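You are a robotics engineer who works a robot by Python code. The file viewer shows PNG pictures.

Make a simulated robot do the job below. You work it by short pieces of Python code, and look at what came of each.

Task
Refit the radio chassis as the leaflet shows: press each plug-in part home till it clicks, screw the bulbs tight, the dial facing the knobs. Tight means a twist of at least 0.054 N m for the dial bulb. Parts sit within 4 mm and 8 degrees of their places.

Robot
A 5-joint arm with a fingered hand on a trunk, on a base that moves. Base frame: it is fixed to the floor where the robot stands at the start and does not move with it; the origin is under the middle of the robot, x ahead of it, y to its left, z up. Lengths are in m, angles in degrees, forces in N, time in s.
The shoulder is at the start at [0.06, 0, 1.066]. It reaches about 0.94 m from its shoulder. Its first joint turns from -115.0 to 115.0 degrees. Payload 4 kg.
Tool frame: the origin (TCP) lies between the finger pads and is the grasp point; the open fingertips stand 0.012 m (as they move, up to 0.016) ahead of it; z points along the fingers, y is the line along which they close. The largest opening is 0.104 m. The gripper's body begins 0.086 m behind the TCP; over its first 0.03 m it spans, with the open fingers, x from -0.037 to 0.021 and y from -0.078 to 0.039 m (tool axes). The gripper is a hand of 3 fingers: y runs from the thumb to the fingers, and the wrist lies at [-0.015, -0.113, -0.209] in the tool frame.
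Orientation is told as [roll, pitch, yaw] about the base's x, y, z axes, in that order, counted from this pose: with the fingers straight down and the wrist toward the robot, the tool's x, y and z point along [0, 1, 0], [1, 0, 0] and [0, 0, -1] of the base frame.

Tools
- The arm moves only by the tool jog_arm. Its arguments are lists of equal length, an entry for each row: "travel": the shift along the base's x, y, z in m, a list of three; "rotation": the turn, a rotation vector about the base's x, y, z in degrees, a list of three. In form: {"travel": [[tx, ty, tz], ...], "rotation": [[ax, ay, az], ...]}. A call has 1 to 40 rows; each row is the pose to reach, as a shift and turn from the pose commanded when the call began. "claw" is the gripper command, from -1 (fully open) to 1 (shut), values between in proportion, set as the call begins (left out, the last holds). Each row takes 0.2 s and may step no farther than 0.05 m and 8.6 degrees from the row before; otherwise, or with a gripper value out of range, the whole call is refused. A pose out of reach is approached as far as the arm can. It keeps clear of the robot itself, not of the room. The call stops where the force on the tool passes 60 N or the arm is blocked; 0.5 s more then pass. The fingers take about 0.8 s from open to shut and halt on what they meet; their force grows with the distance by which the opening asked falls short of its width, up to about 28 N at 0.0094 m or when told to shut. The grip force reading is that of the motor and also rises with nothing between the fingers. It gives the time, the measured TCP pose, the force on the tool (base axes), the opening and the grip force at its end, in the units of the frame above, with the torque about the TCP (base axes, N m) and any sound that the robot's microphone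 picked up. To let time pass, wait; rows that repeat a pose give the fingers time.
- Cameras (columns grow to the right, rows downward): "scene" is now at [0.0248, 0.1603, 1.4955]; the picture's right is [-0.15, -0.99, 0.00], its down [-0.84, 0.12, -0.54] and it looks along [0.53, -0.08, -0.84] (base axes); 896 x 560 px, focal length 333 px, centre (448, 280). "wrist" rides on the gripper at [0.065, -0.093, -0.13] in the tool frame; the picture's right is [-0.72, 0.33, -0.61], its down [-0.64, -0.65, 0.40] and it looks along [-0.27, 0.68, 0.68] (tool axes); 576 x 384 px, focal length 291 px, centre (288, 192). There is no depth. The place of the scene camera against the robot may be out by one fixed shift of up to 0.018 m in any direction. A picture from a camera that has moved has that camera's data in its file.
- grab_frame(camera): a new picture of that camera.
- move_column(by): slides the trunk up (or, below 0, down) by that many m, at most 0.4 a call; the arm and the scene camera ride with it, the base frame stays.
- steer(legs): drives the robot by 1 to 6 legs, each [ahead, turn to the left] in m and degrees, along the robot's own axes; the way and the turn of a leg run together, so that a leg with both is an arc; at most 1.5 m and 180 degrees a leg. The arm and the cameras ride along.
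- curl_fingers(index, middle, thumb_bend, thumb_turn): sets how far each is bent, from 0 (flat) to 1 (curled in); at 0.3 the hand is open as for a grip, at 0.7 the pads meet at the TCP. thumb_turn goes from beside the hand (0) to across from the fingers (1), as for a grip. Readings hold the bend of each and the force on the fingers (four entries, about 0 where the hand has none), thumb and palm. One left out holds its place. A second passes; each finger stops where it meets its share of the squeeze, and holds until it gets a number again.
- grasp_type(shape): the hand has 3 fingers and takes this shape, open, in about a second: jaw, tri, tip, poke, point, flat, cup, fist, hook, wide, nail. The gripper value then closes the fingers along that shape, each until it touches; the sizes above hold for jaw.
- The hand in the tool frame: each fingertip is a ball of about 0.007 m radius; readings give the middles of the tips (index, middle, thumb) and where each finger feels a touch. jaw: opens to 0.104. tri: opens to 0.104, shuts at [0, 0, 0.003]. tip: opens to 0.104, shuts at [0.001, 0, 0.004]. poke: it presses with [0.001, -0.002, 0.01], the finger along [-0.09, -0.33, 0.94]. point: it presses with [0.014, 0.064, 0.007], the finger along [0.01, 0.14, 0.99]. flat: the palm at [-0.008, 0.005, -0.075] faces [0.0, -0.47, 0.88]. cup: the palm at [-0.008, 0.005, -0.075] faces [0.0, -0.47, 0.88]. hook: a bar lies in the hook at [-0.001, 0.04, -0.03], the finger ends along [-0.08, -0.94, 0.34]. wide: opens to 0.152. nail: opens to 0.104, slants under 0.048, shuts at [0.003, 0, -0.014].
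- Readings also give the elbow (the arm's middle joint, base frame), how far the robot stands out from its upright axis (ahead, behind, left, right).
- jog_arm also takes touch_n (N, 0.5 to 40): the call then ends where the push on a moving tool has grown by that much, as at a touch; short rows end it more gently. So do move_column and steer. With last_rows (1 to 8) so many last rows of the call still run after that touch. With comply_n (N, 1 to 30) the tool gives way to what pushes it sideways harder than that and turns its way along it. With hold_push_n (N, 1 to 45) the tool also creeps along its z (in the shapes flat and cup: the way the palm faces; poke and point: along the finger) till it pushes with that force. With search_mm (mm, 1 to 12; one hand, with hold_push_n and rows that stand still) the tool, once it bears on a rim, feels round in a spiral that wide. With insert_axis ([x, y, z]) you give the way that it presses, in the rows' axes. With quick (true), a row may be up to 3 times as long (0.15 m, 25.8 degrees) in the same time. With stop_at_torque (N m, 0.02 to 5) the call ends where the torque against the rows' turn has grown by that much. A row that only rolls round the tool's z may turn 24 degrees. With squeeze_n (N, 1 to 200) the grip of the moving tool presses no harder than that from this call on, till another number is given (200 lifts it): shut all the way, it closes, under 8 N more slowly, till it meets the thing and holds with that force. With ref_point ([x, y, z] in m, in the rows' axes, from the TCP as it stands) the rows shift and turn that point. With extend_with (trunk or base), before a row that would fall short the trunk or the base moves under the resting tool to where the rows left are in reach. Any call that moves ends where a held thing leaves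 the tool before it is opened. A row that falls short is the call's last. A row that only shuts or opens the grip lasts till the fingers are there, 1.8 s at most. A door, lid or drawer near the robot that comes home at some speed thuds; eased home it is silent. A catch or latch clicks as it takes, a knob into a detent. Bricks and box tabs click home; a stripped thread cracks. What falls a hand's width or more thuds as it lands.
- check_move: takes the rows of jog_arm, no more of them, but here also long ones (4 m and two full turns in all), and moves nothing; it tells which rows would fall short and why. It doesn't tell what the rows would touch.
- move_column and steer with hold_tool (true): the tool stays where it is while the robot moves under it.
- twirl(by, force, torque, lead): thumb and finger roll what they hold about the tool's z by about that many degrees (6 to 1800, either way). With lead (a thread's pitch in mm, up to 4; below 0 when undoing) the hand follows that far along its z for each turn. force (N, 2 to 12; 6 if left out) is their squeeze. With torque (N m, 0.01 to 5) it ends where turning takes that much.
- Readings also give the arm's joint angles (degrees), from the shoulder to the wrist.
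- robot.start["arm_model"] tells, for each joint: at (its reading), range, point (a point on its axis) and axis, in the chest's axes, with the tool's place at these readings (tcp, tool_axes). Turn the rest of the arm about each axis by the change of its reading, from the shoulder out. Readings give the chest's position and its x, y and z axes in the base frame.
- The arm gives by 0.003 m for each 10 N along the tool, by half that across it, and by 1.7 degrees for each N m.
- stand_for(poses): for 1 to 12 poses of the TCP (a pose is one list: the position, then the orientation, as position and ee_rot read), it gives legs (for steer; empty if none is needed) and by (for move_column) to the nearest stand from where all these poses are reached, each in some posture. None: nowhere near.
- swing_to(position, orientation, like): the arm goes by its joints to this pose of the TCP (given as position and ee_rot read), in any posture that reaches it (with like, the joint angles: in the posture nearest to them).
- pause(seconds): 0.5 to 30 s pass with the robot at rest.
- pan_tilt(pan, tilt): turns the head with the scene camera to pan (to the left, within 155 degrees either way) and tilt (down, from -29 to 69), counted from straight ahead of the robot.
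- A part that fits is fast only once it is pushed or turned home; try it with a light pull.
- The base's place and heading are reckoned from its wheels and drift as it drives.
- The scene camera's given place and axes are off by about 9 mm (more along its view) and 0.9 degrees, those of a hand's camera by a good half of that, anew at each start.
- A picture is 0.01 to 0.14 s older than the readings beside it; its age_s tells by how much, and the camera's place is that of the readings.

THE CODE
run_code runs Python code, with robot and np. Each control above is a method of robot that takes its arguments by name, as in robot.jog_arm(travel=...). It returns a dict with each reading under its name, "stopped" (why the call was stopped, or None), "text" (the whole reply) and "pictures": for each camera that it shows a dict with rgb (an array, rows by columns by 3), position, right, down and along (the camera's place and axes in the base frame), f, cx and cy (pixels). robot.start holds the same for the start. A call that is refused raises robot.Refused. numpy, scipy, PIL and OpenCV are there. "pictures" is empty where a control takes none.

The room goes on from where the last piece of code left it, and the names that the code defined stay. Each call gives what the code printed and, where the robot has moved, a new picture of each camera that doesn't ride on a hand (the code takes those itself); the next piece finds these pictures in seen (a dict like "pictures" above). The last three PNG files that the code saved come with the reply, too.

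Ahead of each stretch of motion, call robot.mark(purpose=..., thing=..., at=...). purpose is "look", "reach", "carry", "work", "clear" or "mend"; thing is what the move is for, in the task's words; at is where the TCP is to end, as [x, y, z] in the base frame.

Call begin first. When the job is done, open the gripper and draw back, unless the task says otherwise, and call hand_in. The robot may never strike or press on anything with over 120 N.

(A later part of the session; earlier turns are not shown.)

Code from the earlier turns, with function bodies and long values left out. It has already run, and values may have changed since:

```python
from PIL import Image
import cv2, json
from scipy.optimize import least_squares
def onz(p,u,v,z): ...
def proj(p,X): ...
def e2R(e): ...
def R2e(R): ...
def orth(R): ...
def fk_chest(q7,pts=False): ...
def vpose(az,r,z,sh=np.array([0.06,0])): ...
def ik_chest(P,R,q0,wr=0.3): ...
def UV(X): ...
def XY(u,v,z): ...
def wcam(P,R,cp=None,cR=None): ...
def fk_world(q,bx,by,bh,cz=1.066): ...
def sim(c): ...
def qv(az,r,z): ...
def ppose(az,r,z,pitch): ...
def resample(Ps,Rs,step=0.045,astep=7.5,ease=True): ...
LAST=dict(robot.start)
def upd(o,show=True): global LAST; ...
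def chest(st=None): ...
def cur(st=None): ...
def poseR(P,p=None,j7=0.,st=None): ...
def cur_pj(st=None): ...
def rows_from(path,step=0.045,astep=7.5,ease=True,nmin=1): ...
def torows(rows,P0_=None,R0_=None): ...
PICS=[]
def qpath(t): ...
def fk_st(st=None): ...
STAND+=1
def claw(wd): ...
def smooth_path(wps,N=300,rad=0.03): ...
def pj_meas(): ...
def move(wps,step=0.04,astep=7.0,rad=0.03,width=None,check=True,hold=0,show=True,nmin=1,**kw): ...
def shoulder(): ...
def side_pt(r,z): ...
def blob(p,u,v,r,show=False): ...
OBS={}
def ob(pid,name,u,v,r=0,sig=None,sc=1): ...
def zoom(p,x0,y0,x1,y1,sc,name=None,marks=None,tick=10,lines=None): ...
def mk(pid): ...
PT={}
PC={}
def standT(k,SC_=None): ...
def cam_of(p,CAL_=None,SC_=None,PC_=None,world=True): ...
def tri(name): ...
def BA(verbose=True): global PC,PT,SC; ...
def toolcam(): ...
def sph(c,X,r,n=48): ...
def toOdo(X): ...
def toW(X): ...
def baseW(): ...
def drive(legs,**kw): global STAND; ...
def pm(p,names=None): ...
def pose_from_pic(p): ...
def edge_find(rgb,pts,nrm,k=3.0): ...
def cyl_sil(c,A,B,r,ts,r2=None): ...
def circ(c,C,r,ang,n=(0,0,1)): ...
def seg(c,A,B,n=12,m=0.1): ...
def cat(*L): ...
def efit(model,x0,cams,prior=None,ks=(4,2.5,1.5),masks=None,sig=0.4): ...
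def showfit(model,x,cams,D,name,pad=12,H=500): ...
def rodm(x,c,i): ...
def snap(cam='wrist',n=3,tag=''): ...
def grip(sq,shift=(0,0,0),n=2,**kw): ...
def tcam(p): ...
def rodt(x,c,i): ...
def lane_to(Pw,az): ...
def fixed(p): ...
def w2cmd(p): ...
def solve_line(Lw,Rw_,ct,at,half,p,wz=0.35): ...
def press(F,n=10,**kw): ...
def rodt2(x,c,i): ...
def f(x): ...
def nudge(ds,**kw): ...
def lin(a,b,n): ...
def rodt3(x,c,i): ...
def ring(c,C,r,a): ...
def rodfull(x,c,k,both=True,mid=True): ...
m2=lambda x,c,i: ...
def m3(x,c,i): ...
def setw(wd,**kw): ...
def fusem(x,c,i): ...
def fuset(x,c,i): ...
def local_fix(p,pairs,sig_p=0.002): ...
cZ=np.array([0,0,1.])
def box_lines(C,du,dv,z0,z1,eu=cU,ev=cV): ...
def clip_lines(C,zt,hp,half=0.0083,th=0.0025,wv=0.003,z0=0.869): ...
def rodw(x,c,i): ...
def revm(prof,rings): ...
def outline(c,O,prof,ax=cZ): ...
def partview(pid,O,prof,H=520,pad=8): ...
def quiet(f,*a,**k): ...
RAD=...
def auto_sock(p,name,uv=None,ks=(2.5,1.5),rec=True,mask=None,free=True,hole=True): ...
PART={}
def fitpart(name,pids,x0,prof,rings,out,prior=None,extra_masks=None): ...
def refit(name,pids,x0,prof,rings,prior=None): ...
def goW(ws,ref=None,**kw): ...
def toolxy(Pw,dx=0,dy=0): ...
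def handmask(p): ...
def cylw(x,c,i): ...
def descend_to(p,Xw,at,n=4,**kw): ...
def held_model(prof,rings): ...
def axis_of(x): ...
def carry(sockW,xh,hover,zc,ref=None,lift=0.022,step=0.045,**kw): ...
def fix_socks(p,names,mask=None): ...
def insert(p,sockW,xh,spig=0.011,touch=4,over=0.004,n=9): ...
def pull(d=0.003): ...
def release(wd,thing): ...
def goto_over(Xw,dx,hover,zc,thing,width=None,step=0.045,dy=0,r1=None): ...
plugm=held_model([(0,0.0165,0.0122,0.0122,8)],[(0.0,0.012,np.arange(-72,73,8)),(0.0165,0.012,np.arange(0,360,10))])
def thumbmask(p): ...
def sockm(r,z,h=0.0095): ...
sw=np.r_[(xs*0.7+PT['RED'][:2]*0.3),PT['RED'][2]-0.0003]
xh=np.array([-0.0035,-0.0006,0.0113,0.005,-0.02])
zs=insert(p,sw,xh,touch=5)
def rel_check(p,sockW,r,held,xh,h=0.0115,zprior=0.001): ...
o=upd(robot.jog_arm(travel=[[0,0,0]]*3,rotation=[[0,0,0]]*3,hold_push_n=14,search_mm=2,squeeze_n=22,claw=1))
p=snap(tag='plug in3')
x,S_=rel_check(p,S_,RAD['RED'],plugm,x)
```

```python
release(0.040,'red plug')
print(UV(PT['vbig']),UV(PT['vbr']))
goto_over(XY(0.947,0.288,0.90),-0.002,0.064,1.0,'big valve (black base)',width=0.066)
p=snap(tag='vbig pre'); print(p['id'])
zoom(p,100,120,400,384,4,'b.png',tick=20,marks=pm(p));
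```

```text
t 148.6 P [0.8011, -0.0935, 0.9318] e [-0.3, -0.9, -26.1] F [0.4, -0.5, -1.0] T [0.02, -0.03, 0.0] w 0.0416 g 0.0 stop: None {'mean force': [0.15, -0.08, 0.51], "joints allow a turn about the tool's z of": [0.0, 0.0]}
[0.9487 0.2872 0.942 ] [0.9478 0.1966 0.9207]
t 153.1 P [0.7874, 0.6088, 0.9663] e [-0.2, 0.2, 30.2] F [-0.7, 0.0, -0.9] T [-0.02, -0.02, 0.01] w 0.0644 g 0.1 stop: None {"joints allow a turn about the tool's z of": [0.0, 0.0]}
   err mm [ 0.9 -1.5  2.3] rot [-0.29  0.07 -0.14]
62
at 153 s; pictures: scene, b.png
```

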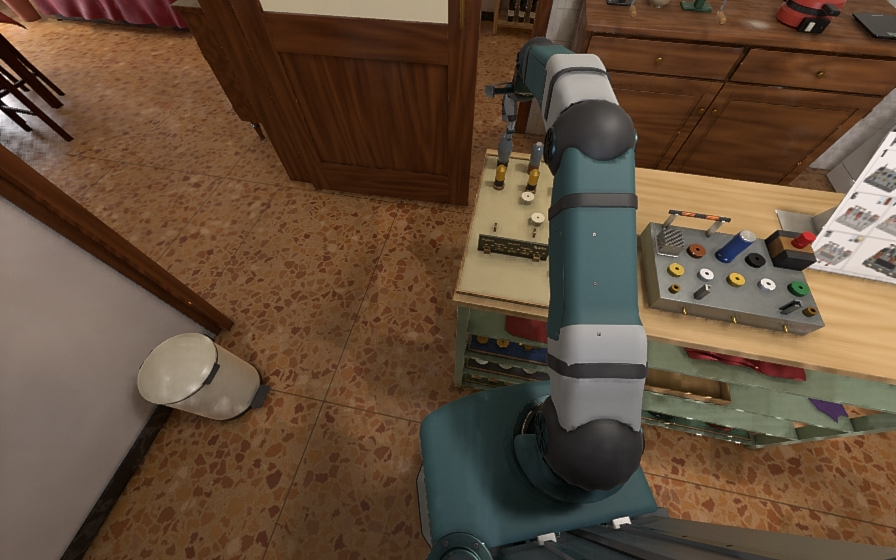

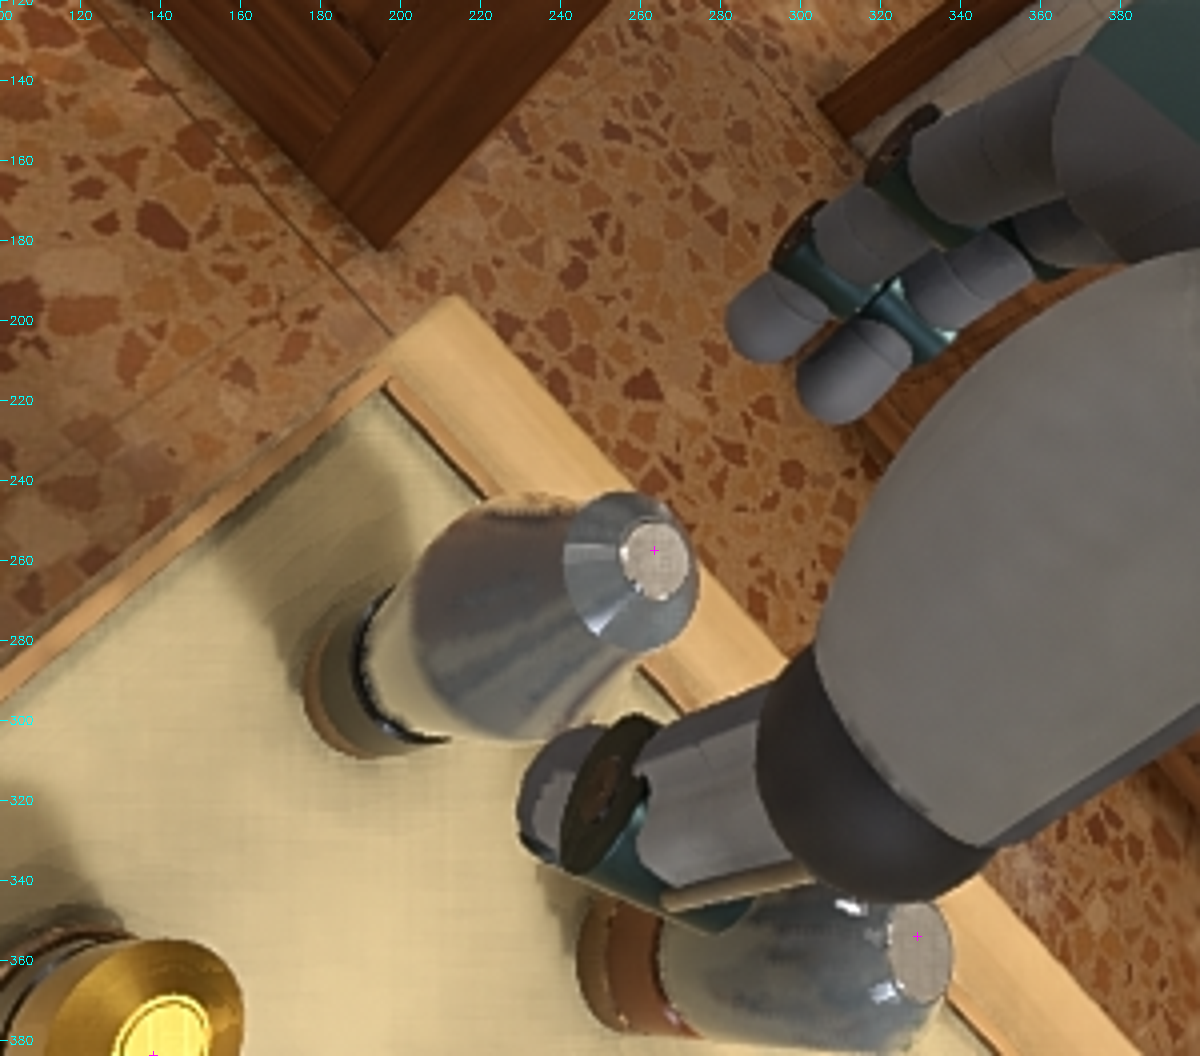

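```python
for n,(x_,y_) in dict(vbig=(656,560),vbr=(919,952)).items(): ob(62,n,100+x_/4,120+y_/4,sig=0.3)
for k in [(i,'vbig') for i in(0,4,7,10,11,46,47)]: OBS[k]=(OBS[k][0],1.2)
sd=BA(False); print(PC[62][:3]*1000,UV(PT['vbig']),UV(PT['vbr']))
def vbigw(x,c,i):
    O=XY(x[0],x[1],0); z=lambda k:O+cZ*x[k]
    # 2 base bottom,3 base top,4 r base,5 r neck,6 z wide,7 r wide,8 z shoulder,9 r shoulder,10 z top,11 r top
    L=[cyl_sil(c,z(2),z(3),x[4],np.linspace(.2,.8,4)),circ(c,z(3),x[4],np.arange(-70,71,14)),circ(c,z(8),x[9],np.arange(-75,76,15))]
    if i<3: L+=[cyl_sil(c,z(3),z(6),x[5],np.linspace(.25,.85,6),x[7]),cyl_sil(c,z(6),z(8),x[7],np.linspace(.2,.8,6),x[9]),circ(c,z(2),x[4],np.arange(-60,61,15))]
    else: L+=[circ(c,z(10),x[11],np.arange(0,360,20)),circ(c,z(8),x[9],np.arange(100,261,20)),circ(c,z(6),x[7],np.r_[np.arange(75,115,8),-np.arange(75,115,8)]),circ(c,z(2),x[4],np.arange(-60,61,15))]
    return cat(*L)
pp=[PICS[i] for i in(11,46,47,62)]; cams=[cam_of(q) for q in pp]
m11=np.zeros((384,576),np.uint8); cv2.circle(m11,(275,98),14,1,-1)
x,D=efit(vbigw,[*UV(PT['vbig'])[:2],0.839,0.859,0.0172,0.0145,0.902,0.022,0.935,0.0125,0.942,0.006],cams,[0.002,0.002]+[0.002]*10,masks=[m11>0,None,None,handmask(p)],ks=(3,2.5,2,1.5)); showfit(vbigw,x,cams,D,'a.png',H=520); PART['vbig']=x
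```

```text
[0.2391 0.307  0.0927] [0.9462 0.2868 0.9422] [0.9441 0.1966 0.9221]
  efit n 240 rms px 0.41 x [0.946  0.2868 0.8384 0.8611 0.0163 0.0151 0.8992 0.0223 0.9366 0.0128 0.9426 0.0061] sd mm [0.11 0.04 0.25 0.21 0.09 0.26 0.6  0.13 0.14 0.08 0.22 0.08]
at 153 s; pictures: a.png
```

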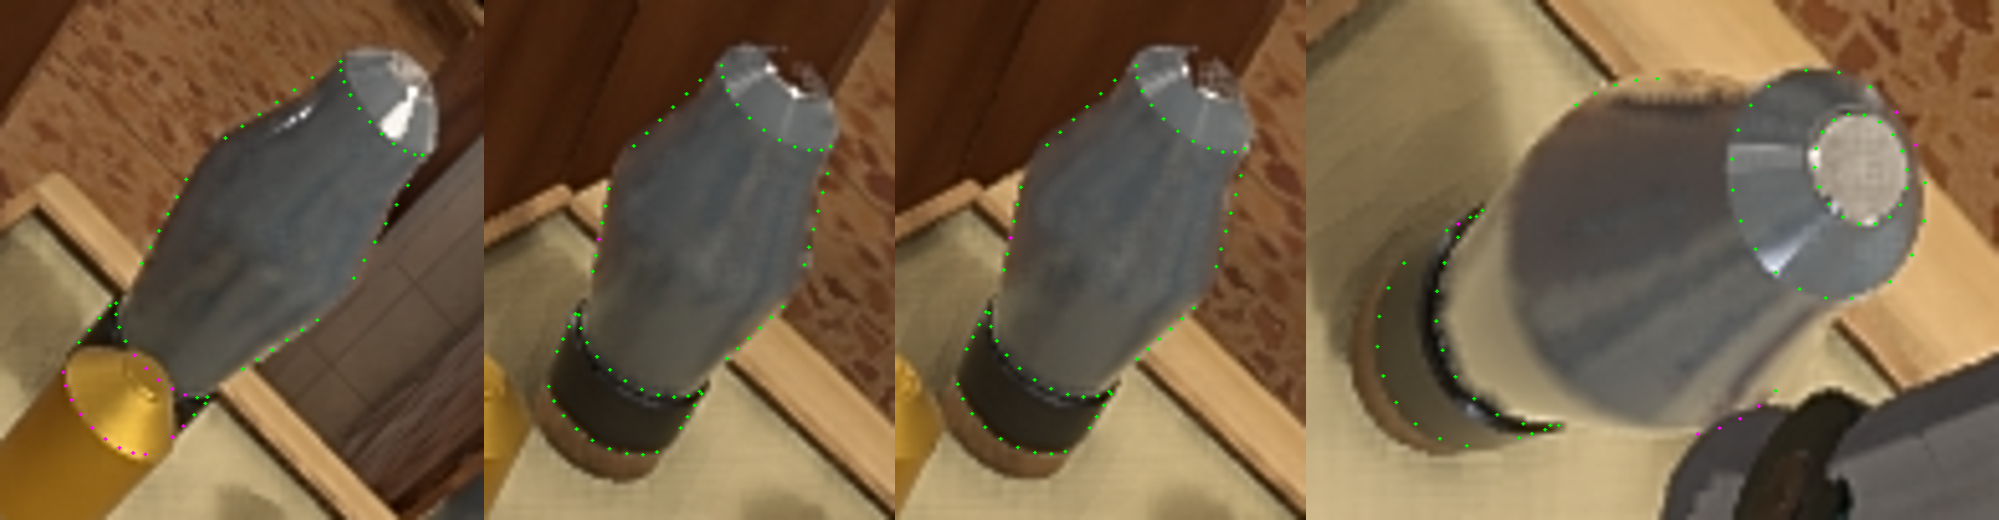

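```python
descend_to(p,XY(x[0],x[1],0.8995),[-0.0025,-0.0005,0],n=5)
o=grip(18,n=1)
p=snap(tag='vbig gripped'); print(p['id'],UV(fixed(p)[0]))
v=PART['vbig']; b0=v[2]
vbigm=held_model([(0,v[3]-b0,v[4],v[4],6),(v[3]-b0+0.004,v[6]-b0-0.004,v[5]+0.0007,v[7]-0.0007,8)],[(0.0,v[4],np.arange(-72,73,9)),(v[3]-b0,v[4],np.arange(-72,73,9)),(v[8]-b0,v[9],np.arange(-80,81,10))])
tc=tcam(p); x0,D=efit(vbigm,[-0.0025,-0.001,fixed(p)[0][2]-b0,0,0],[tc],[0.003,0.003,0.0007,0.02,0.02],masks=[thumbmask(p)]); b=showfit(vbigm,x0,[tc],D,'a.png',H=600)
```

```text
go mm [  1.7   0.9 -65.2]
t 154.5 P [0.7884, 0.6114, 0.898] e [-0.1, 0.2, 30.2] F [-0.5, -0.3, 0.8] T [-0.01, 0.02, -0.03] w 0.0644 g 0.0 stop: None {"joints allow a turn about the tool's z of": [0.0, 0.0]}
t 156.0 P [0.7885, 0.6113, 0.8976] e [-0.1, 0.2, 30.2] F [0.6, 0.0, -0.2] T [0.01, 0.02, 0.0] w 0.0373 g 18.0 stop: None {'mean force': [-0.09, 0.04, 0.18], 'touch': [[0.0052, 0.0195, 0.0031], [-0.0092, 0.0202, 0.0024], [-0.0006, -0.0224, 0.0016]], "joints allow a turn about the tool's z of": [0.0, 0.0]}
   fingers [5.2, 3.0, 0.0, 0.0, 8.1, 0.0] [[0.0064, 0.0233, 0.0032], [-0.0113, 0.0255, 0.0033], [-0.0001, -0.0279, 0.0029]] {'touch': [[0.0052, 0.0195, 0.0031], [-0.0092, 0.0202, 0.0024], [-0.0006, -0.0224, 0.0016]]}
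63 [0.9477 0.29   0.8972]
  efit n 47 rms px 0.39 x [-0.0021 -0.0011  0.0587 -0.0094  0.009 ] sd mm [0.16 0.25 0.61 2.6  5.36]
at 156 s; pictures: scene, a.png
```

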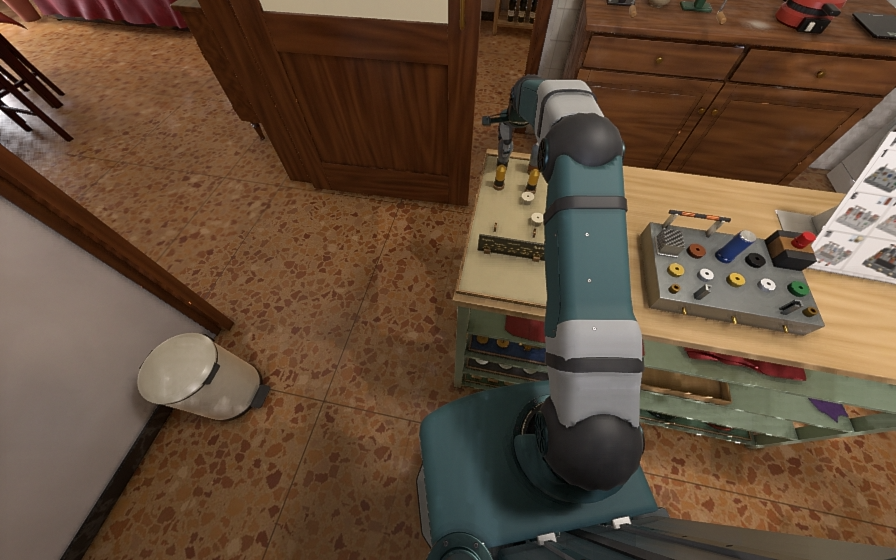

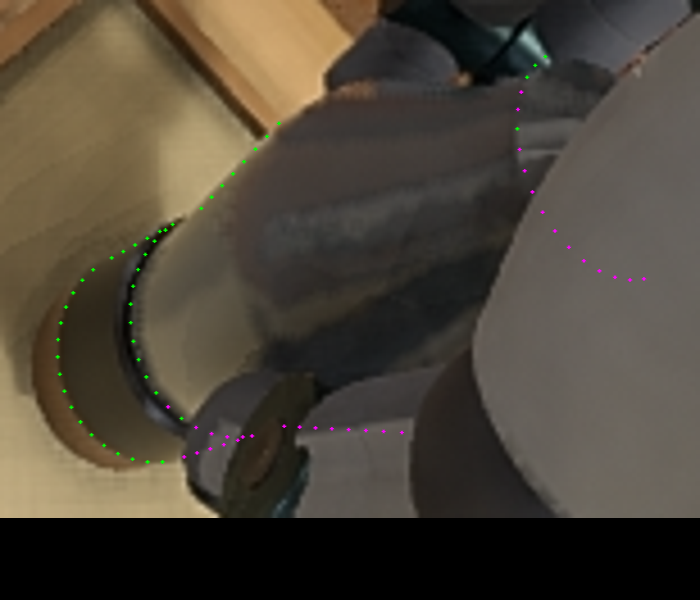

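```python
robot.mark(purpose='carry',thing='big valve (black base)',at=toOdo(PT['BLK']+[0,0,x0[2]]).tolist())
carry(PT['BLK'],x0,0.018,1.035)
p=snap(tag='vbig over'); print(p['id'],LAST['fingertips'],LAST['finger forces'])
tc=tcam(p); x,D=efit(vbigm,x0,[tc],[0.003,0.003,0.0005,0.04,0.04],masks=[thumbmask(p)]); b=showfit(vbigm,x,[tc],D,'a.png')
zoom(p,0,100,400,384,3,'b.png',tick=20,marks=pm(p));
```

```text
t 157.0 P [0.7899, 0.611, 0.9224] e [-0.1, 0.2, 30.2] F [-0.3, -0.1, -0.9] T [0.02, 0.01, -0.01] w 0.0356 g 17.9 stop: None {'touch': [[0.0053, 0.0186, 0.003], [-0.0107, 0.0196, 0.0023], [0.0004, -0.0206, 0.0017]], "joints allow a turn about the tool's z of": [0.0, 0.0]}
t 161.5 P [0.7432, -0.0403, 0.9585] e [-0.1, 0.0, -24.5] F [-0.2, 0.2, -0.7] T [0.0, 0.01, 0.0] w 0.0345 g 18.1 stop: None {'touch': [[0.0054, 0.0185, 0.003], [-0.0089, 0.0201, 0.003], [0.0, -0.0223, 0.002]], "joints allow a turn about the tool's z of": [0.0, 0.0]}
   err mm [-3.3 -0.1 -1.1] rot [-0.09  0.04  0.03]
64 [[0.0064, 0.0233, 0.0032], [-0.0109, 0.0238, 0.0034], [0.0004, -0.0263, 0.0024]] [10.1, 6.5, 0.1, 0.0, 15.6, 0.0]
  efit n 44 rms px 0.42 x [-0.0013 -0.0008  0.0584 -0.03    0.0137] sd mm [0.14 0.2  0.47 2.59 5.88]
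at 161 s; pictures: scene, a.png, b.png
```

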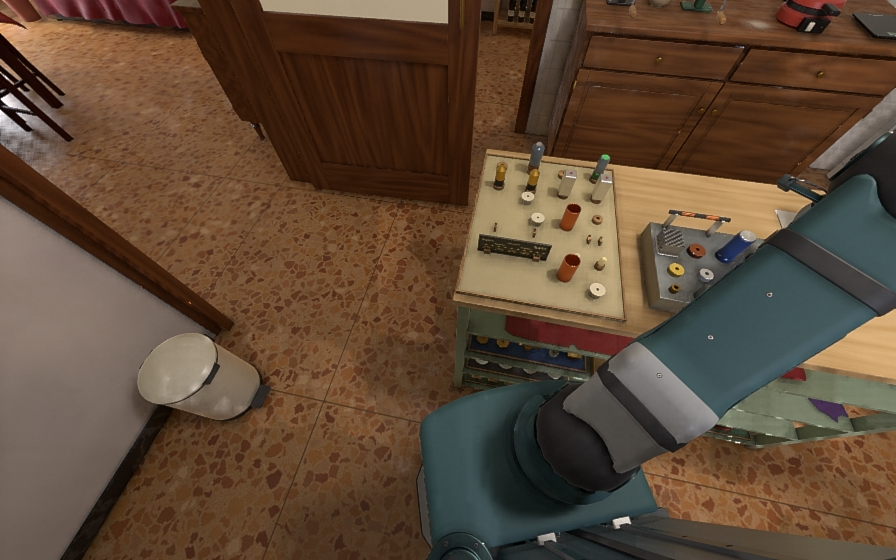

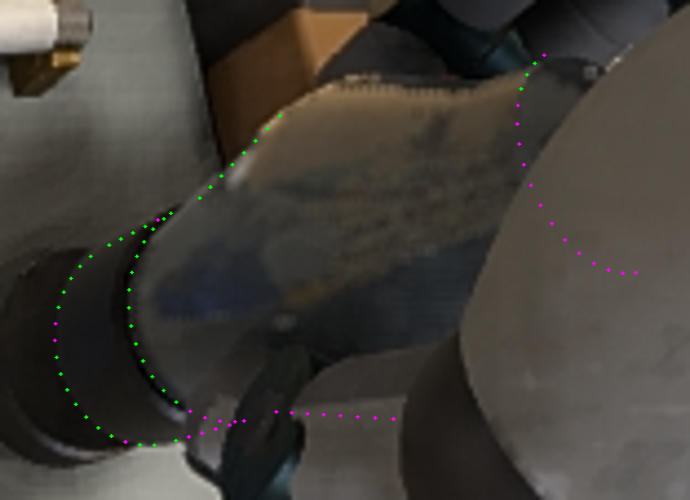

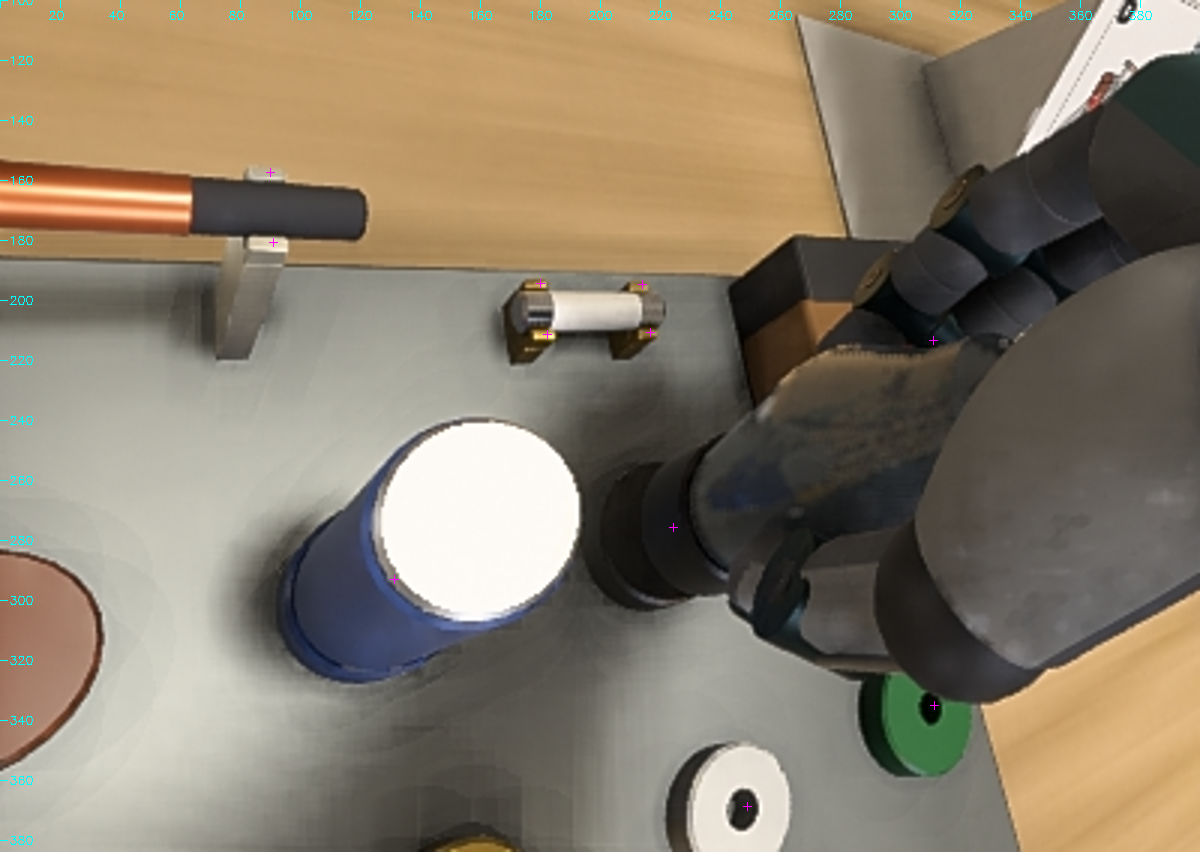

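```python
def fix_all(p,socks,pts={},mask=None):
    pairs=[]
    for n in socks:
        q,x_=auto_sock(p,n,ks=(3.5,2,1.5),mask=mask,free=False)
        if (p['id'],n) in OBS: pairs.append((PT[n],q))
    for n,uv in pts.items(): ob(p['id'],n,*uv,sig=0.45); pairs.append((PT[n],uv))
    local_fix(p,pairs,0.0015)
def insert(p,sockW,xh,spig=0.010,touch=5,over=0.005,n=9,k=0.8,**kw):
    Pw,Rw=fixed(p); a=axis_of(xh); tipt=xh[:3]-a*spig*0.7; f_,dR=w2cmd(p); Rz,t=standT(STAND)
    P_,R_=cur(); p0,j0=pj_meas(); R0_=poseR(P_,p0,j0); E=(Rz.T@Rw)@R0_.T   # true = E @ model
    lean=(E@R0_@a)[:2]; So=f_(sockW)-[0,0,spig*0.7]
    def f(x):
        R=E@poseR(x[:3],x[3],x[4]); return np.r_[x[:3]+R@tipt-So,0.1*((R@a)[:2]-lean*(1-k))]
    s=least_squares(f,np.r_[P_,p0,j0],x_scale=[.001,.001,.001,1,1]).x
    dz=s[2]-P_[2]; gap=max(0.002,-dz-spig-0.003)
    print('  tip lateral mm',(UV(sockW-(Pw+Rw@tipt))[:2]*1000).round(1),'down %.1f'%(dz*1000),'lean',np.degrees(UV(Rw@a)[:2]).round(1),'p,j7',s[3:].round(1))
    W=[]
    for w in(0.6,1.0): W.append((np.r_[P_[:2]+(s[:2]-P_[:2])*w,P_[2]-gap*(0.4 if w<1 else 1)],p0+(s[3]-p0)*w,j0+(s[4]-j0)*w))
    for i in range(n): W.append((np.r_[s[:2],P_[2]-gap+(dz-over+gap)*(i+1)/n],s[3],s[4]))
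    o=upd(robot.jog_arm(**torows([(w[0],poseR(*w)) for w in W],P_,R0_),touch_n=touch,**kw))
    print('  left to seat mm %.1f'%(1000*(cur()[0][2]-s[2])),o['finger forces'],'HEARD',o.get('heard')); return s[2],o
fix_all(p,['W2','G'],dict(fLn=(542/3,100+335/3),fRn=(648/3,100+332/3),pRn=(266/3,100+244/3),fLf=(535/3,100+285/3),fRf=(637/3,100+286/3)))
robot.mark(purpose='work',thing='big valve: press into its socket',at=toOdo(PT['BLK']+[0,0,x[2]]).tolist())
zs,o=insert(p,PT['BLK'],x)
p=snap(tag='vbig in'); x,S_=rel_check(p,PT['BLK'],RAD['BLK'],vbigm,x)
```

```text
64 W2 n 38 uv [247.5 369.9] d mm [-0.2  1.4] r [ 4.13 13.51]
   64 G n 9 uv [309.9 335.9] d mm [0.1 1.9] r [ 4.18 16.64]
  local fix mm [ 0.1228 -1.1756  0.2588] res [ 0.1 -0.2  0.3  0.2 -0.5  0.4 -0.2 -0.   0.1 -0.2  0.3 -0.1]
  tip lateral mm [ 2.3 -0.1] down -16.9 lean [-0.6 -1.8] p,j7 [52.3 -2.4]
t 164.0 P [0.7473, -0.0393, 0.9443] e [-1.2, -0.8, -22.6] F [0.4, 0.5, 0.5] T [-0.01, 0.05, 0.01] w 0.035 g 18.0 stop: stopped in row 10: the force on the tool changed by as much as was asked; the commanded pose now lies on the row's line, as far along as the tool got {'touch': [[0.0059, 0.0191, 0.0033], [-0.0107, 0.021, 0.0037], [0.0002, -0.0221, 0.0022]], "joints allow a turn about the tool's z of": [0.0, 0.0], 'stopped in row 10': "the force on the tool changed by as much as was asked; the commanded pose now lies on the row's line, as far along as the tool got"}
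  left to seat mm 3.4 [10.0, 7.0, 0.0, 0.1, 17.2, 0.0] HEARD None
  efit n 44 rms px 0.56 x [-0.0031 -0.0029  0.0582 -0.0039  0.0662] sd mm [0.16 0.2  0.47 3.04 6.81]
  efit n 31 rms px 0.37 x [ 0.7414 -0.0478] sd mm [0.07 0.11]
  socket-bottom mm [ 1.3 -0.  -2.5] socket-tip [ 1.8 -0.2  7.5] lean [ 2.8 -1.3]
at 164 s; pictures: scene, a.png
```

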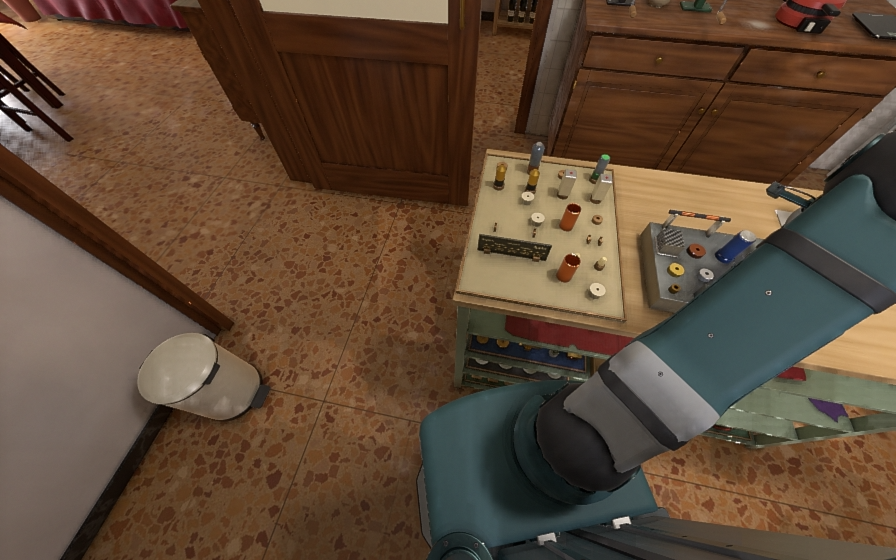

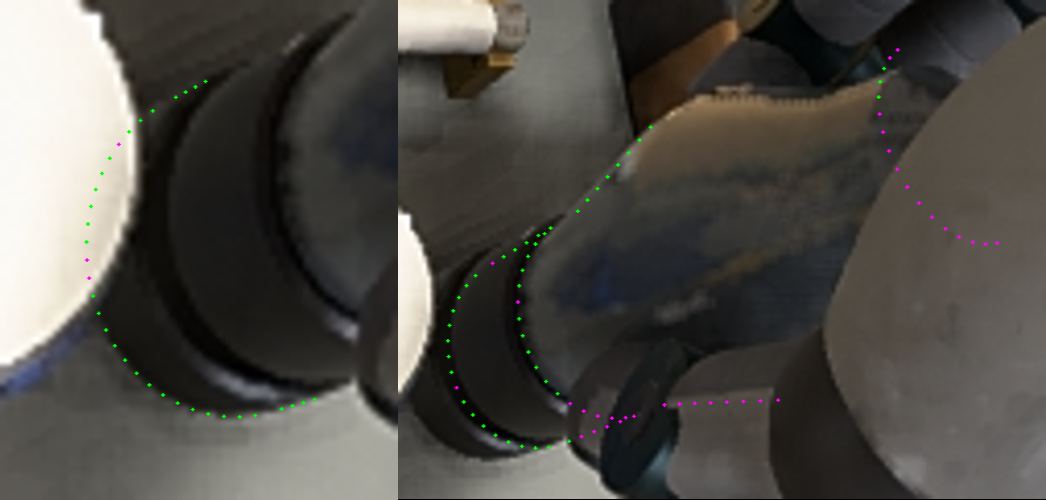

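```python
def push_home(zs,F=15,depth=0.015,n=9,**kw):
    o=nudge(lin((0,0,0),(0,0,-depth),n),touch_n=F,**kw); print('  left to seat mm %.1f'%(1000*(cur()[0][2]-zs)),o['finger forces'],'HEARD',o.get('heard')); return o
o=push_home(zs,15,0.014,squeeze_n=22,claw=1)
p=snap(tag='vbig in2'); zoom(p,170,190,350,330,6,'a.png',tick=20);
```

```text
t 166.3 P [0.7481, -0.0374, 0.9381] e [-1.1, -1.2, -22.7] F [0.0, -0.3, 11.8] T [0.02, 0.01, 0.01] w 0.0336 g 22.1 stop: None {'touch': [[0.0048, 0.018, 0.0036], [-0.0094, 0.0197, 0.0033], [-0.0011, -0.0208, 0.0021]], "joints allow a turn about the tool's z of": [0.0, 0.0], 'heard': 'snap'}
  left to seat mm -2.8 [12.4, 7.9, 0.0, 0.0, 19.6, 0.0] HEARD snap
at 166 s; pictures: scene, a.png
```

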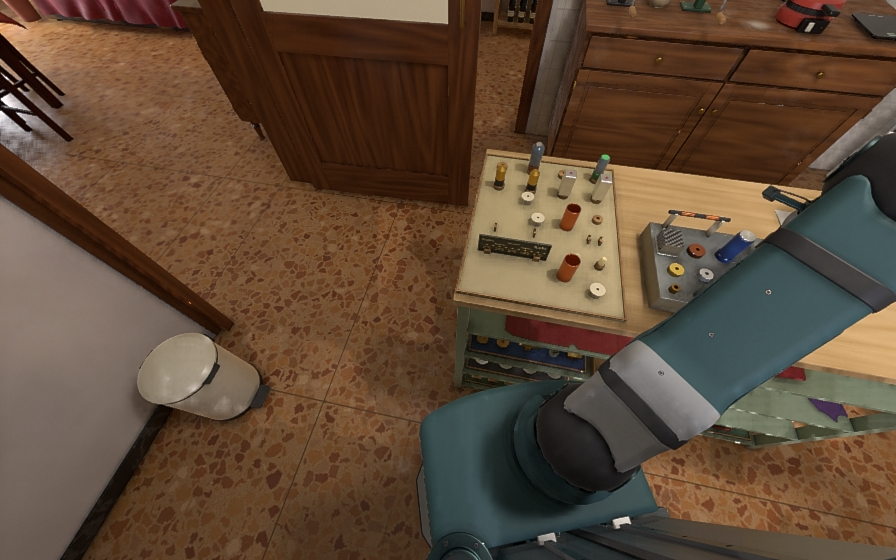

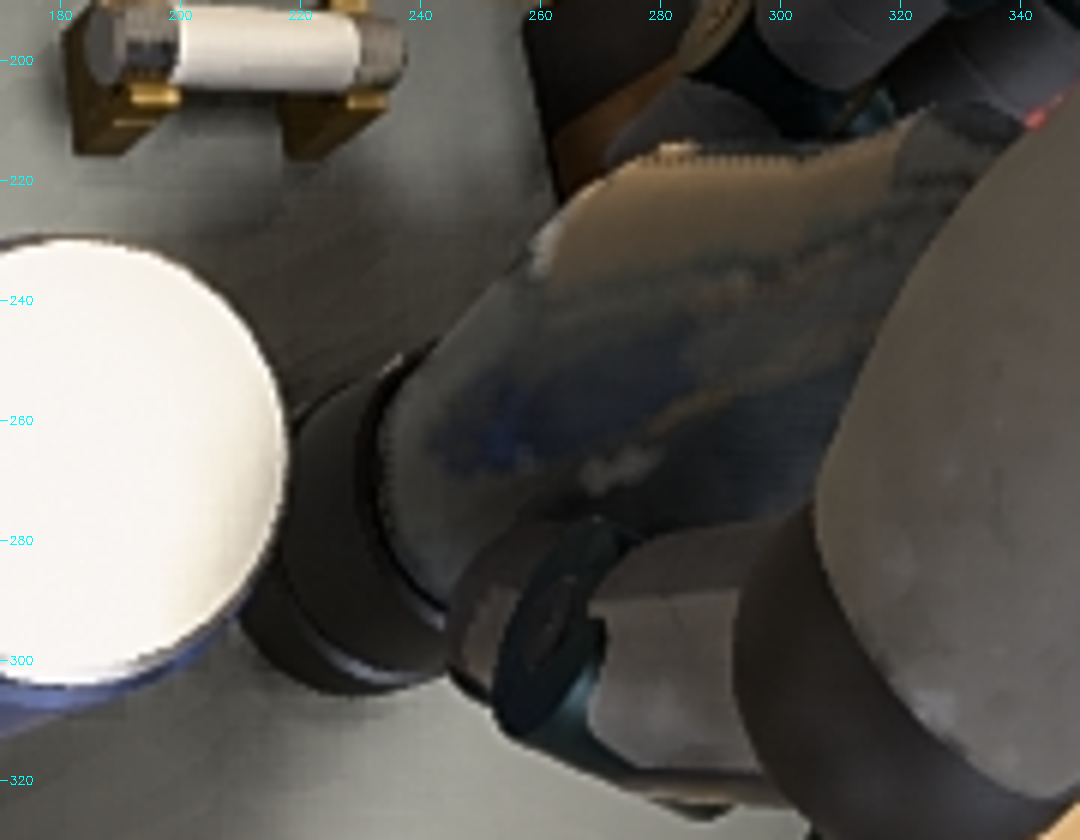

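```python
def release(wd,thing):
    robot.mark(purpose='clear',thing=thing,at=(cur()[0]+[0,0,0.05]).tolist())
    fz=LAST['force'][2]
    if fz>4: nudge([(0,0,(fz-1)*0.0006)])
    return setw(wd)
release(0.060,'big valve (black base)')
goto_over(PT['vbr']*[1,1,0]+[0,0,0.9015],-0.0025,0.042,1.02,'valve with the brown base',r1=0.025)
p=snap(tag='vbr pre'); print(p['id'])
def vbrw(x,c,i):
    O=XY(x[0],x[1],0); z=lambda k:O+cZ*x[k]
    # 2 base bottom,3 base top,4 r base,5 r glass,6 z top,7 r top
    L=[cyl_sil(c,z(2),z(3),x[4],np.linspace(.2,.8,4)),circ(c,z(3),x[4]-0.0003,np.arange(-70,71,14)),cyl_sil(c,z(3),O+cZ*0.906,x[5],np.linspace(.2,.95,10)),circ(c,z(2),x[4],np.arange(-60,61,15))]
    if i>0: L+=[circ(c,z(6),x[7],np.arange(0,360,20))]
    return cat(*L)
pp=[PICS[i] for i in(46,51,62)]+[p]; cams=[cam_of(q) for q in pp]
m46=np.zeros((384,576),np.uint8); cv2.circle(m46,(219,158),13,1,-1)
x,D=efit(vbrw,[*UV(PT['vbr'])[:2],0.8385,0.860,0.0163,0.0152,0.922,0.007],cams,[0.002,0.002]+[0.002]*6,masks=[m46>0,None,handmask(PICS[62]),handmask(p)],ks=(3,2.5,2,1.5)); showfit(vbrw,x,cams,D,'a.png',H=420); PART['vbr']=x
```

```text
t 166.8 P [0.7479, -0.0373, 0.9386] e [-1.2, -0.8, -22.6] F [0.7, -2.7, 1.7] T [0.0, -0.03, 0.02] w 0.033 g 22.0 stop: None {'touch': [[0.0051, 0.0183, 0.0032], [-0.0086, 0.02, 0.0034], [-0.0014, -0.021, 0.0025]], "joints allow a turn about the tool's z of": [0.0, 0.0]}
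t 168.1 P [0.7483, -0.037, 0.9362] e [-1.2, -0.7, -22.6] F [0.1, 0.2, 1.0] T [-0.02, 0.0, 0.0] w 0.0595 g 0.0 stop: None {'mean force': [0.4, -0.78, 0.58], "joints allow a turn about the tool's z of": [0.0, 0.0]}
t 172.2 P [0.8186, 0.5235, 0.9435] e [-0.2, -0.1, 23.6] F [0.2, 0.0, -0.2] T [0.0, 0.01, -0.01] w 0.0598 g 0.0 stop: None {"joints allow a turn about the tool's z of": [0.0, 0.0]}
   err mm [ 0.8 -1.2 -0. ] rot [-0.16 -0.18  0.23]
67
  efit n 207 rms px 0.44 x [0.9444 0.1968 0.8389 0.8605 0.0159 0.0162 0.922  0.008 ] sd mm [0.07 0.04 0.29 0.24 0.08 0.05 0.14 0.05]
at 172 s; pictures: scene, a.png
```

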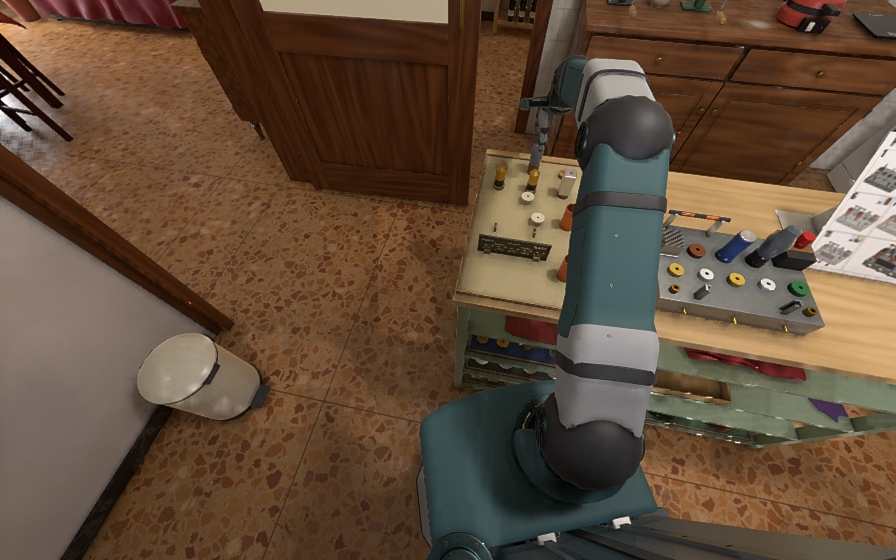

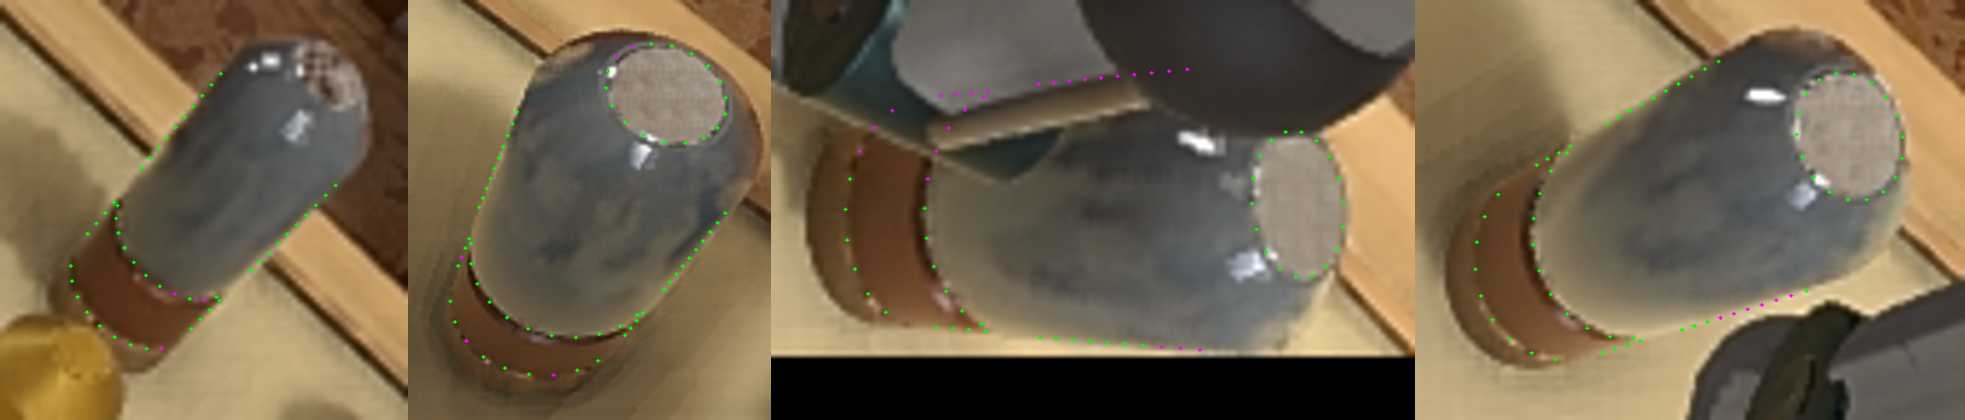

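```python
def loc_xy(model,x,p,i,mask=None,ks=(3,2,1.5)):
    c=cam_of(p); m=lambda y,c,j: model(np.r_[y,x[2:]],c,i)
    y,D=efit(m,x[:2],[c],[0.003,0.003],masks=[handmask(p) if mask is None else mask],ks=ks); return y,showfit(m,y,[c],D,None,H=400),D[0][2].sum()
y,a,n=loc_xy(vbrw,x,p,1)
descend_to(p,XY(*y,0.9005),[-0.0025,-0.0005,0],claw=claw(0.05))
o=grip(20,n=1)
p=snap(tag='vbr gripped'); print(p['id'],UV(fixed(p)[0]))
v=PART['vbr']; b0=v[2]
vbrm=held_model([(0,v[3]-b0,v[4],v[4],6),(v[3]-b0+0.008,0.067,v[5],v[5],10)],[(0.0,v[4],np.arange(-72,73,9)),(v[3]-b0,v[4]-0.0003,np.arange(-72,73,9)),(v[6]-b0,v[7],np.arange(-120,121,15))])
tc=tcam(p); x0,D=efit(vbrm,[-0.0025,-0.001,fixed(p)[0][2]-b0,0,0],[tc],[0.003,0.003,0.0007,0.02,0.02],masks=[thumbmask(p)]); b=showfit(vbrm,x0,[tc],D,None,H=400)
assert o['grip_force']>8 and 0.02<o['width']<0.036
robot.mark(purpose='carry',thing='valve with the brown base',at=toOdo(PT['BR']+[0,0,x0[2]]).tolist())
carry(PT['BR'],x0,0.018,1.02)
p=snap(tag='vbr over'); print(p['id'],LAST['fingertips'],LAST['finger forces'])
tc=tcam(p); x,D=efit(vbrm,x0,[tc],[0.003,0.003,0.0005,0.04,0.04],masks=[thumbmask(p)]); c_=showfit(vbrm,x,[tc],D,None,H=400)
Image.fromarray(np.hstack([a,b,c_])).save('a.png')
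zoom(p,0,100,400,384,3,'b.png',tick=20,marks=pm(p));
```

```text
efit n 61 rms px 0.39 x [0.9447 0.1972] sd mm [0.07 0.07]
  go mm [  1.    0.8 -41.8]
t 173.3 P [0.8166, 0.5247, 0.9011] e [-0.2, -0.1, 23.6] F [0.2, -0.5, 1.1] T [-0.01, 0.0, -0.02] w 0.0483 g 0.0 stop: None {"joints allow a turn about the tool's z of": [0.0, 0.0]}
t 174.6 P [0.8166, 0.5248, 0.9012] e [-0.2, -0.1, 23.6] F [0.0, -0.1, -0.7] T [-0.04, 0.0, 0.02] w 0.0245 g 15.2 stop: None {'mean force': [-0.18, -0.01, 0.23], 'touch': [[0.0041, 0.0139, 0.0033], [-0.009, 0.015, 0.0039], [-0.0007, -0.0164, 0.0029]], "joints allow a turn about the tool's z of": [0.0, 0.0]}
   fingers [8.8, 4.6, 0.1, 0.0, 13.3, 0.1] [[0.0059, 0.0181, 0.0036], [-0.0111, 0.0188, 0.004], [-0.0003, -0.0223, 0.0031]] {'touch': [[0.0041, 0.0139, 0.0033], [-0.009, 0.015, 0.0039], [-0.0007, -0.0164, 0.0029]]}
68 [0.9434 0.1977 0.901 ]
  efit n 61 rms px 0.39 x [-0.0018  0.0007  0.0622 -0.0044 -0.0271] sd mm [0.16 0.21 0.57 2.38 3.9 ]
t 175.6 P [0.8168, 0.5237, 0.9252] e [-0.1, -0.2, 23.6] F [0.0, -1.0, 0.3] T [-0.02, -0.02, 0.01] w 0.0257 g 14.2 stop: None {'touch': [[0.0044, 0.0141, 0.005], [-0.0079, 0.0143, 0.004], [-0.0014, -0.0174, 0.0026]], "joints allow a turn about the tool's z of": [0.0, 0.0]}
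t 179.0 P [0.7033, 0.0824, 0.9601] e [0.0, 0.5, -15.0] F [-0.9, 0.8, -0.5] T [-0.02, 0.02, 0.02] w 0.0242 g 14.2 stop: None {'touch': [[0.004, 0.0141, 0.004], [-0.0085, 0.0157, 0.0044], [0.0002, -0.0172, 0.0027]], "joints allow a turn about the tool's z of": [0.0, 0.0]}
   err mm [-0.6  3.5 -2.9] rot [0.12 0.5  0.35]
69 [[0.005, 0.0185, 0.0034], [-0.0111, 0.0188, 0.004], [0.001, -0.0216, 0.0032]] [9.0, 5.2, 0.1, 0.0, 11.6, 0.0]
  efit n 57 rms px 0.33 x [-0.0029 -0.0003  0.0618  0.015  -0.0078] sd mm [0.14 0.17 0.44 2.14 3.02]
at 179 s; pictures: scene, a.png, b.png
```

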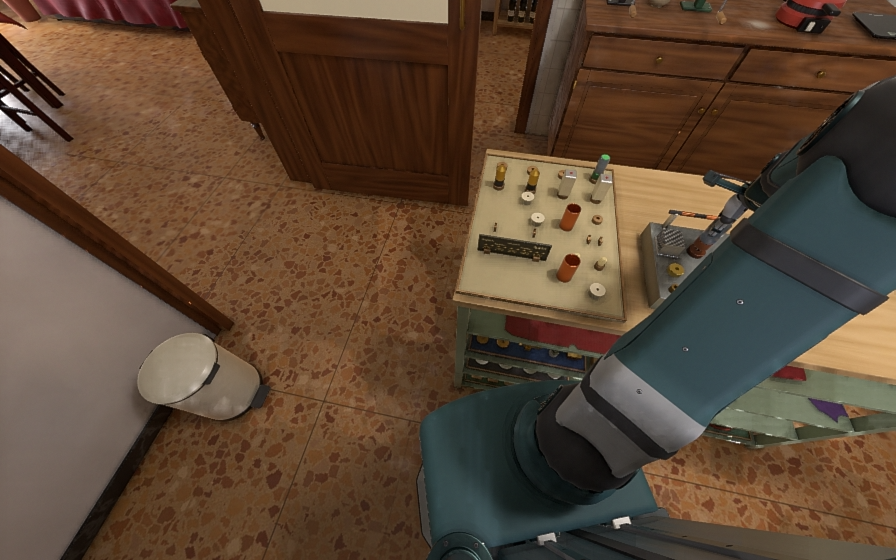

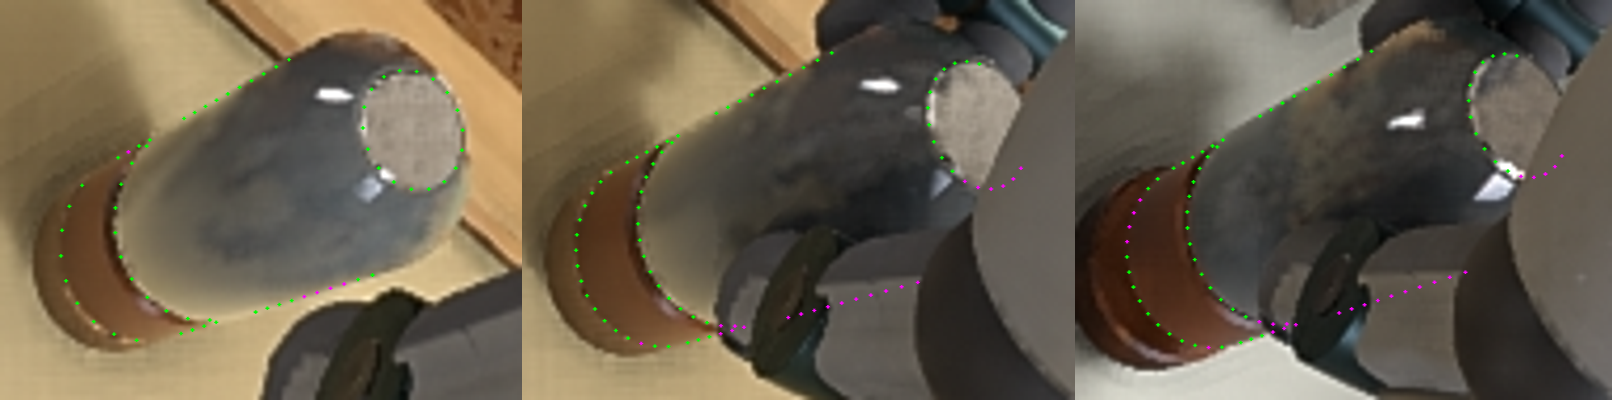

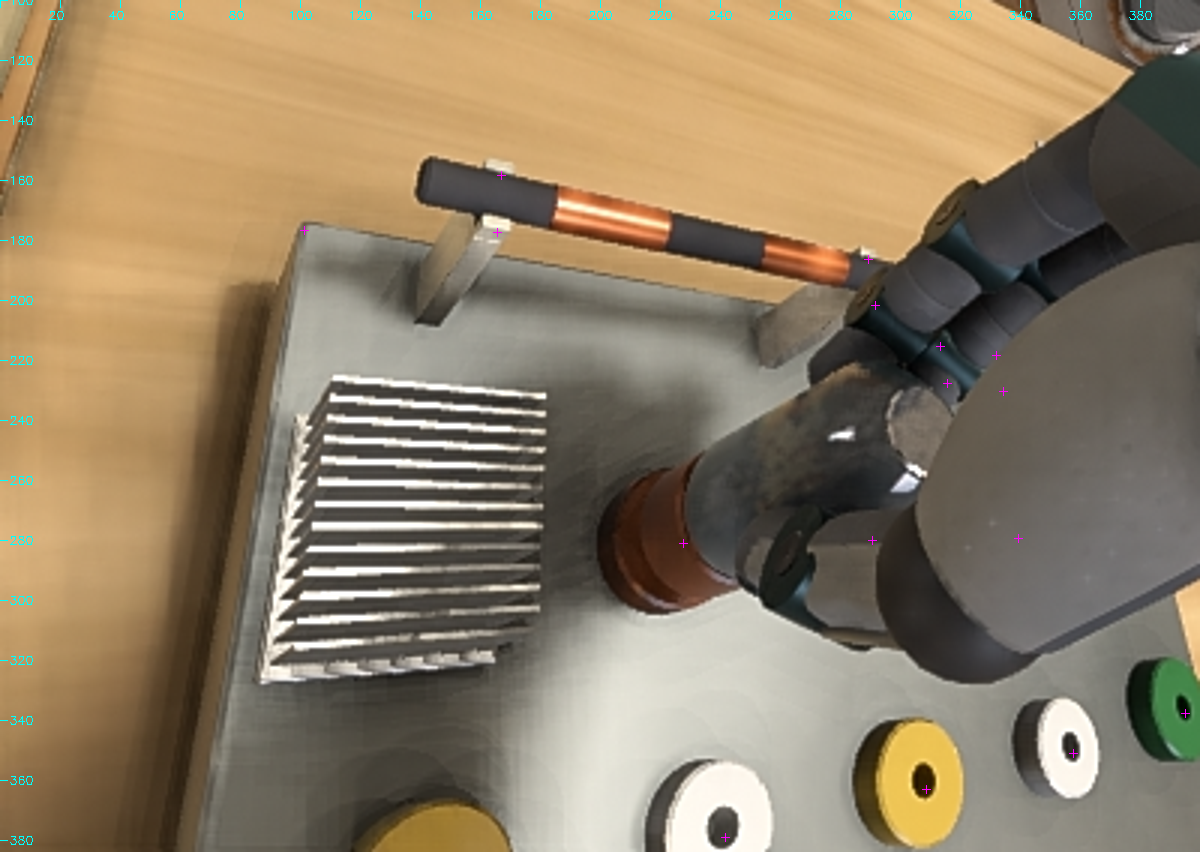

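```python
import inspect
print(p['id'],x)
xbr=x.copy()
fix_all(p,['W1','Y2','W2','G'],dict(pLn=(494/3,100+223/3),pLf=(499/3,100+166/3),cBL=(303/3,100+223/3)))
zoom(p,0,0,576,384,2,'a.png',marks=pm(p),tick=50)
Pw,Rw=fixed(p); print(UV(Pw+Rw@xbr[:3]-PT['BR']))
```

```text
69 [-0.0029 -0.0003  0.0618  0.015  -0.0078]
   69 W1 n 31 uv [240.8 376.2] d mm [1.9 0.7] r [ 4.2  13.87]
   69 Y2 n 42 uv [307.9 360.2] d mm [2.2 0.5] r [ 4.13 15.04]
   69 W2 n 45 uv [356.9 348.9] d mm [2.  0.6] r [ 4.09 13.59]
   69 G n 45 uv [394.4 335.9] d mm [1.9 0.7] r [ 4.07 16.54]
  local fix mm [-2.0139 -0.6678 -0.0552] res [ 0.1 -0.2 -0.1  0.3  0.  -0.   0.  -0.1  0.3  0.1 -0.1  0.1 -0.2 -0.1]
[-0.0013  0.0019  0.015 ]
at 179 s; pictures: a.png
```

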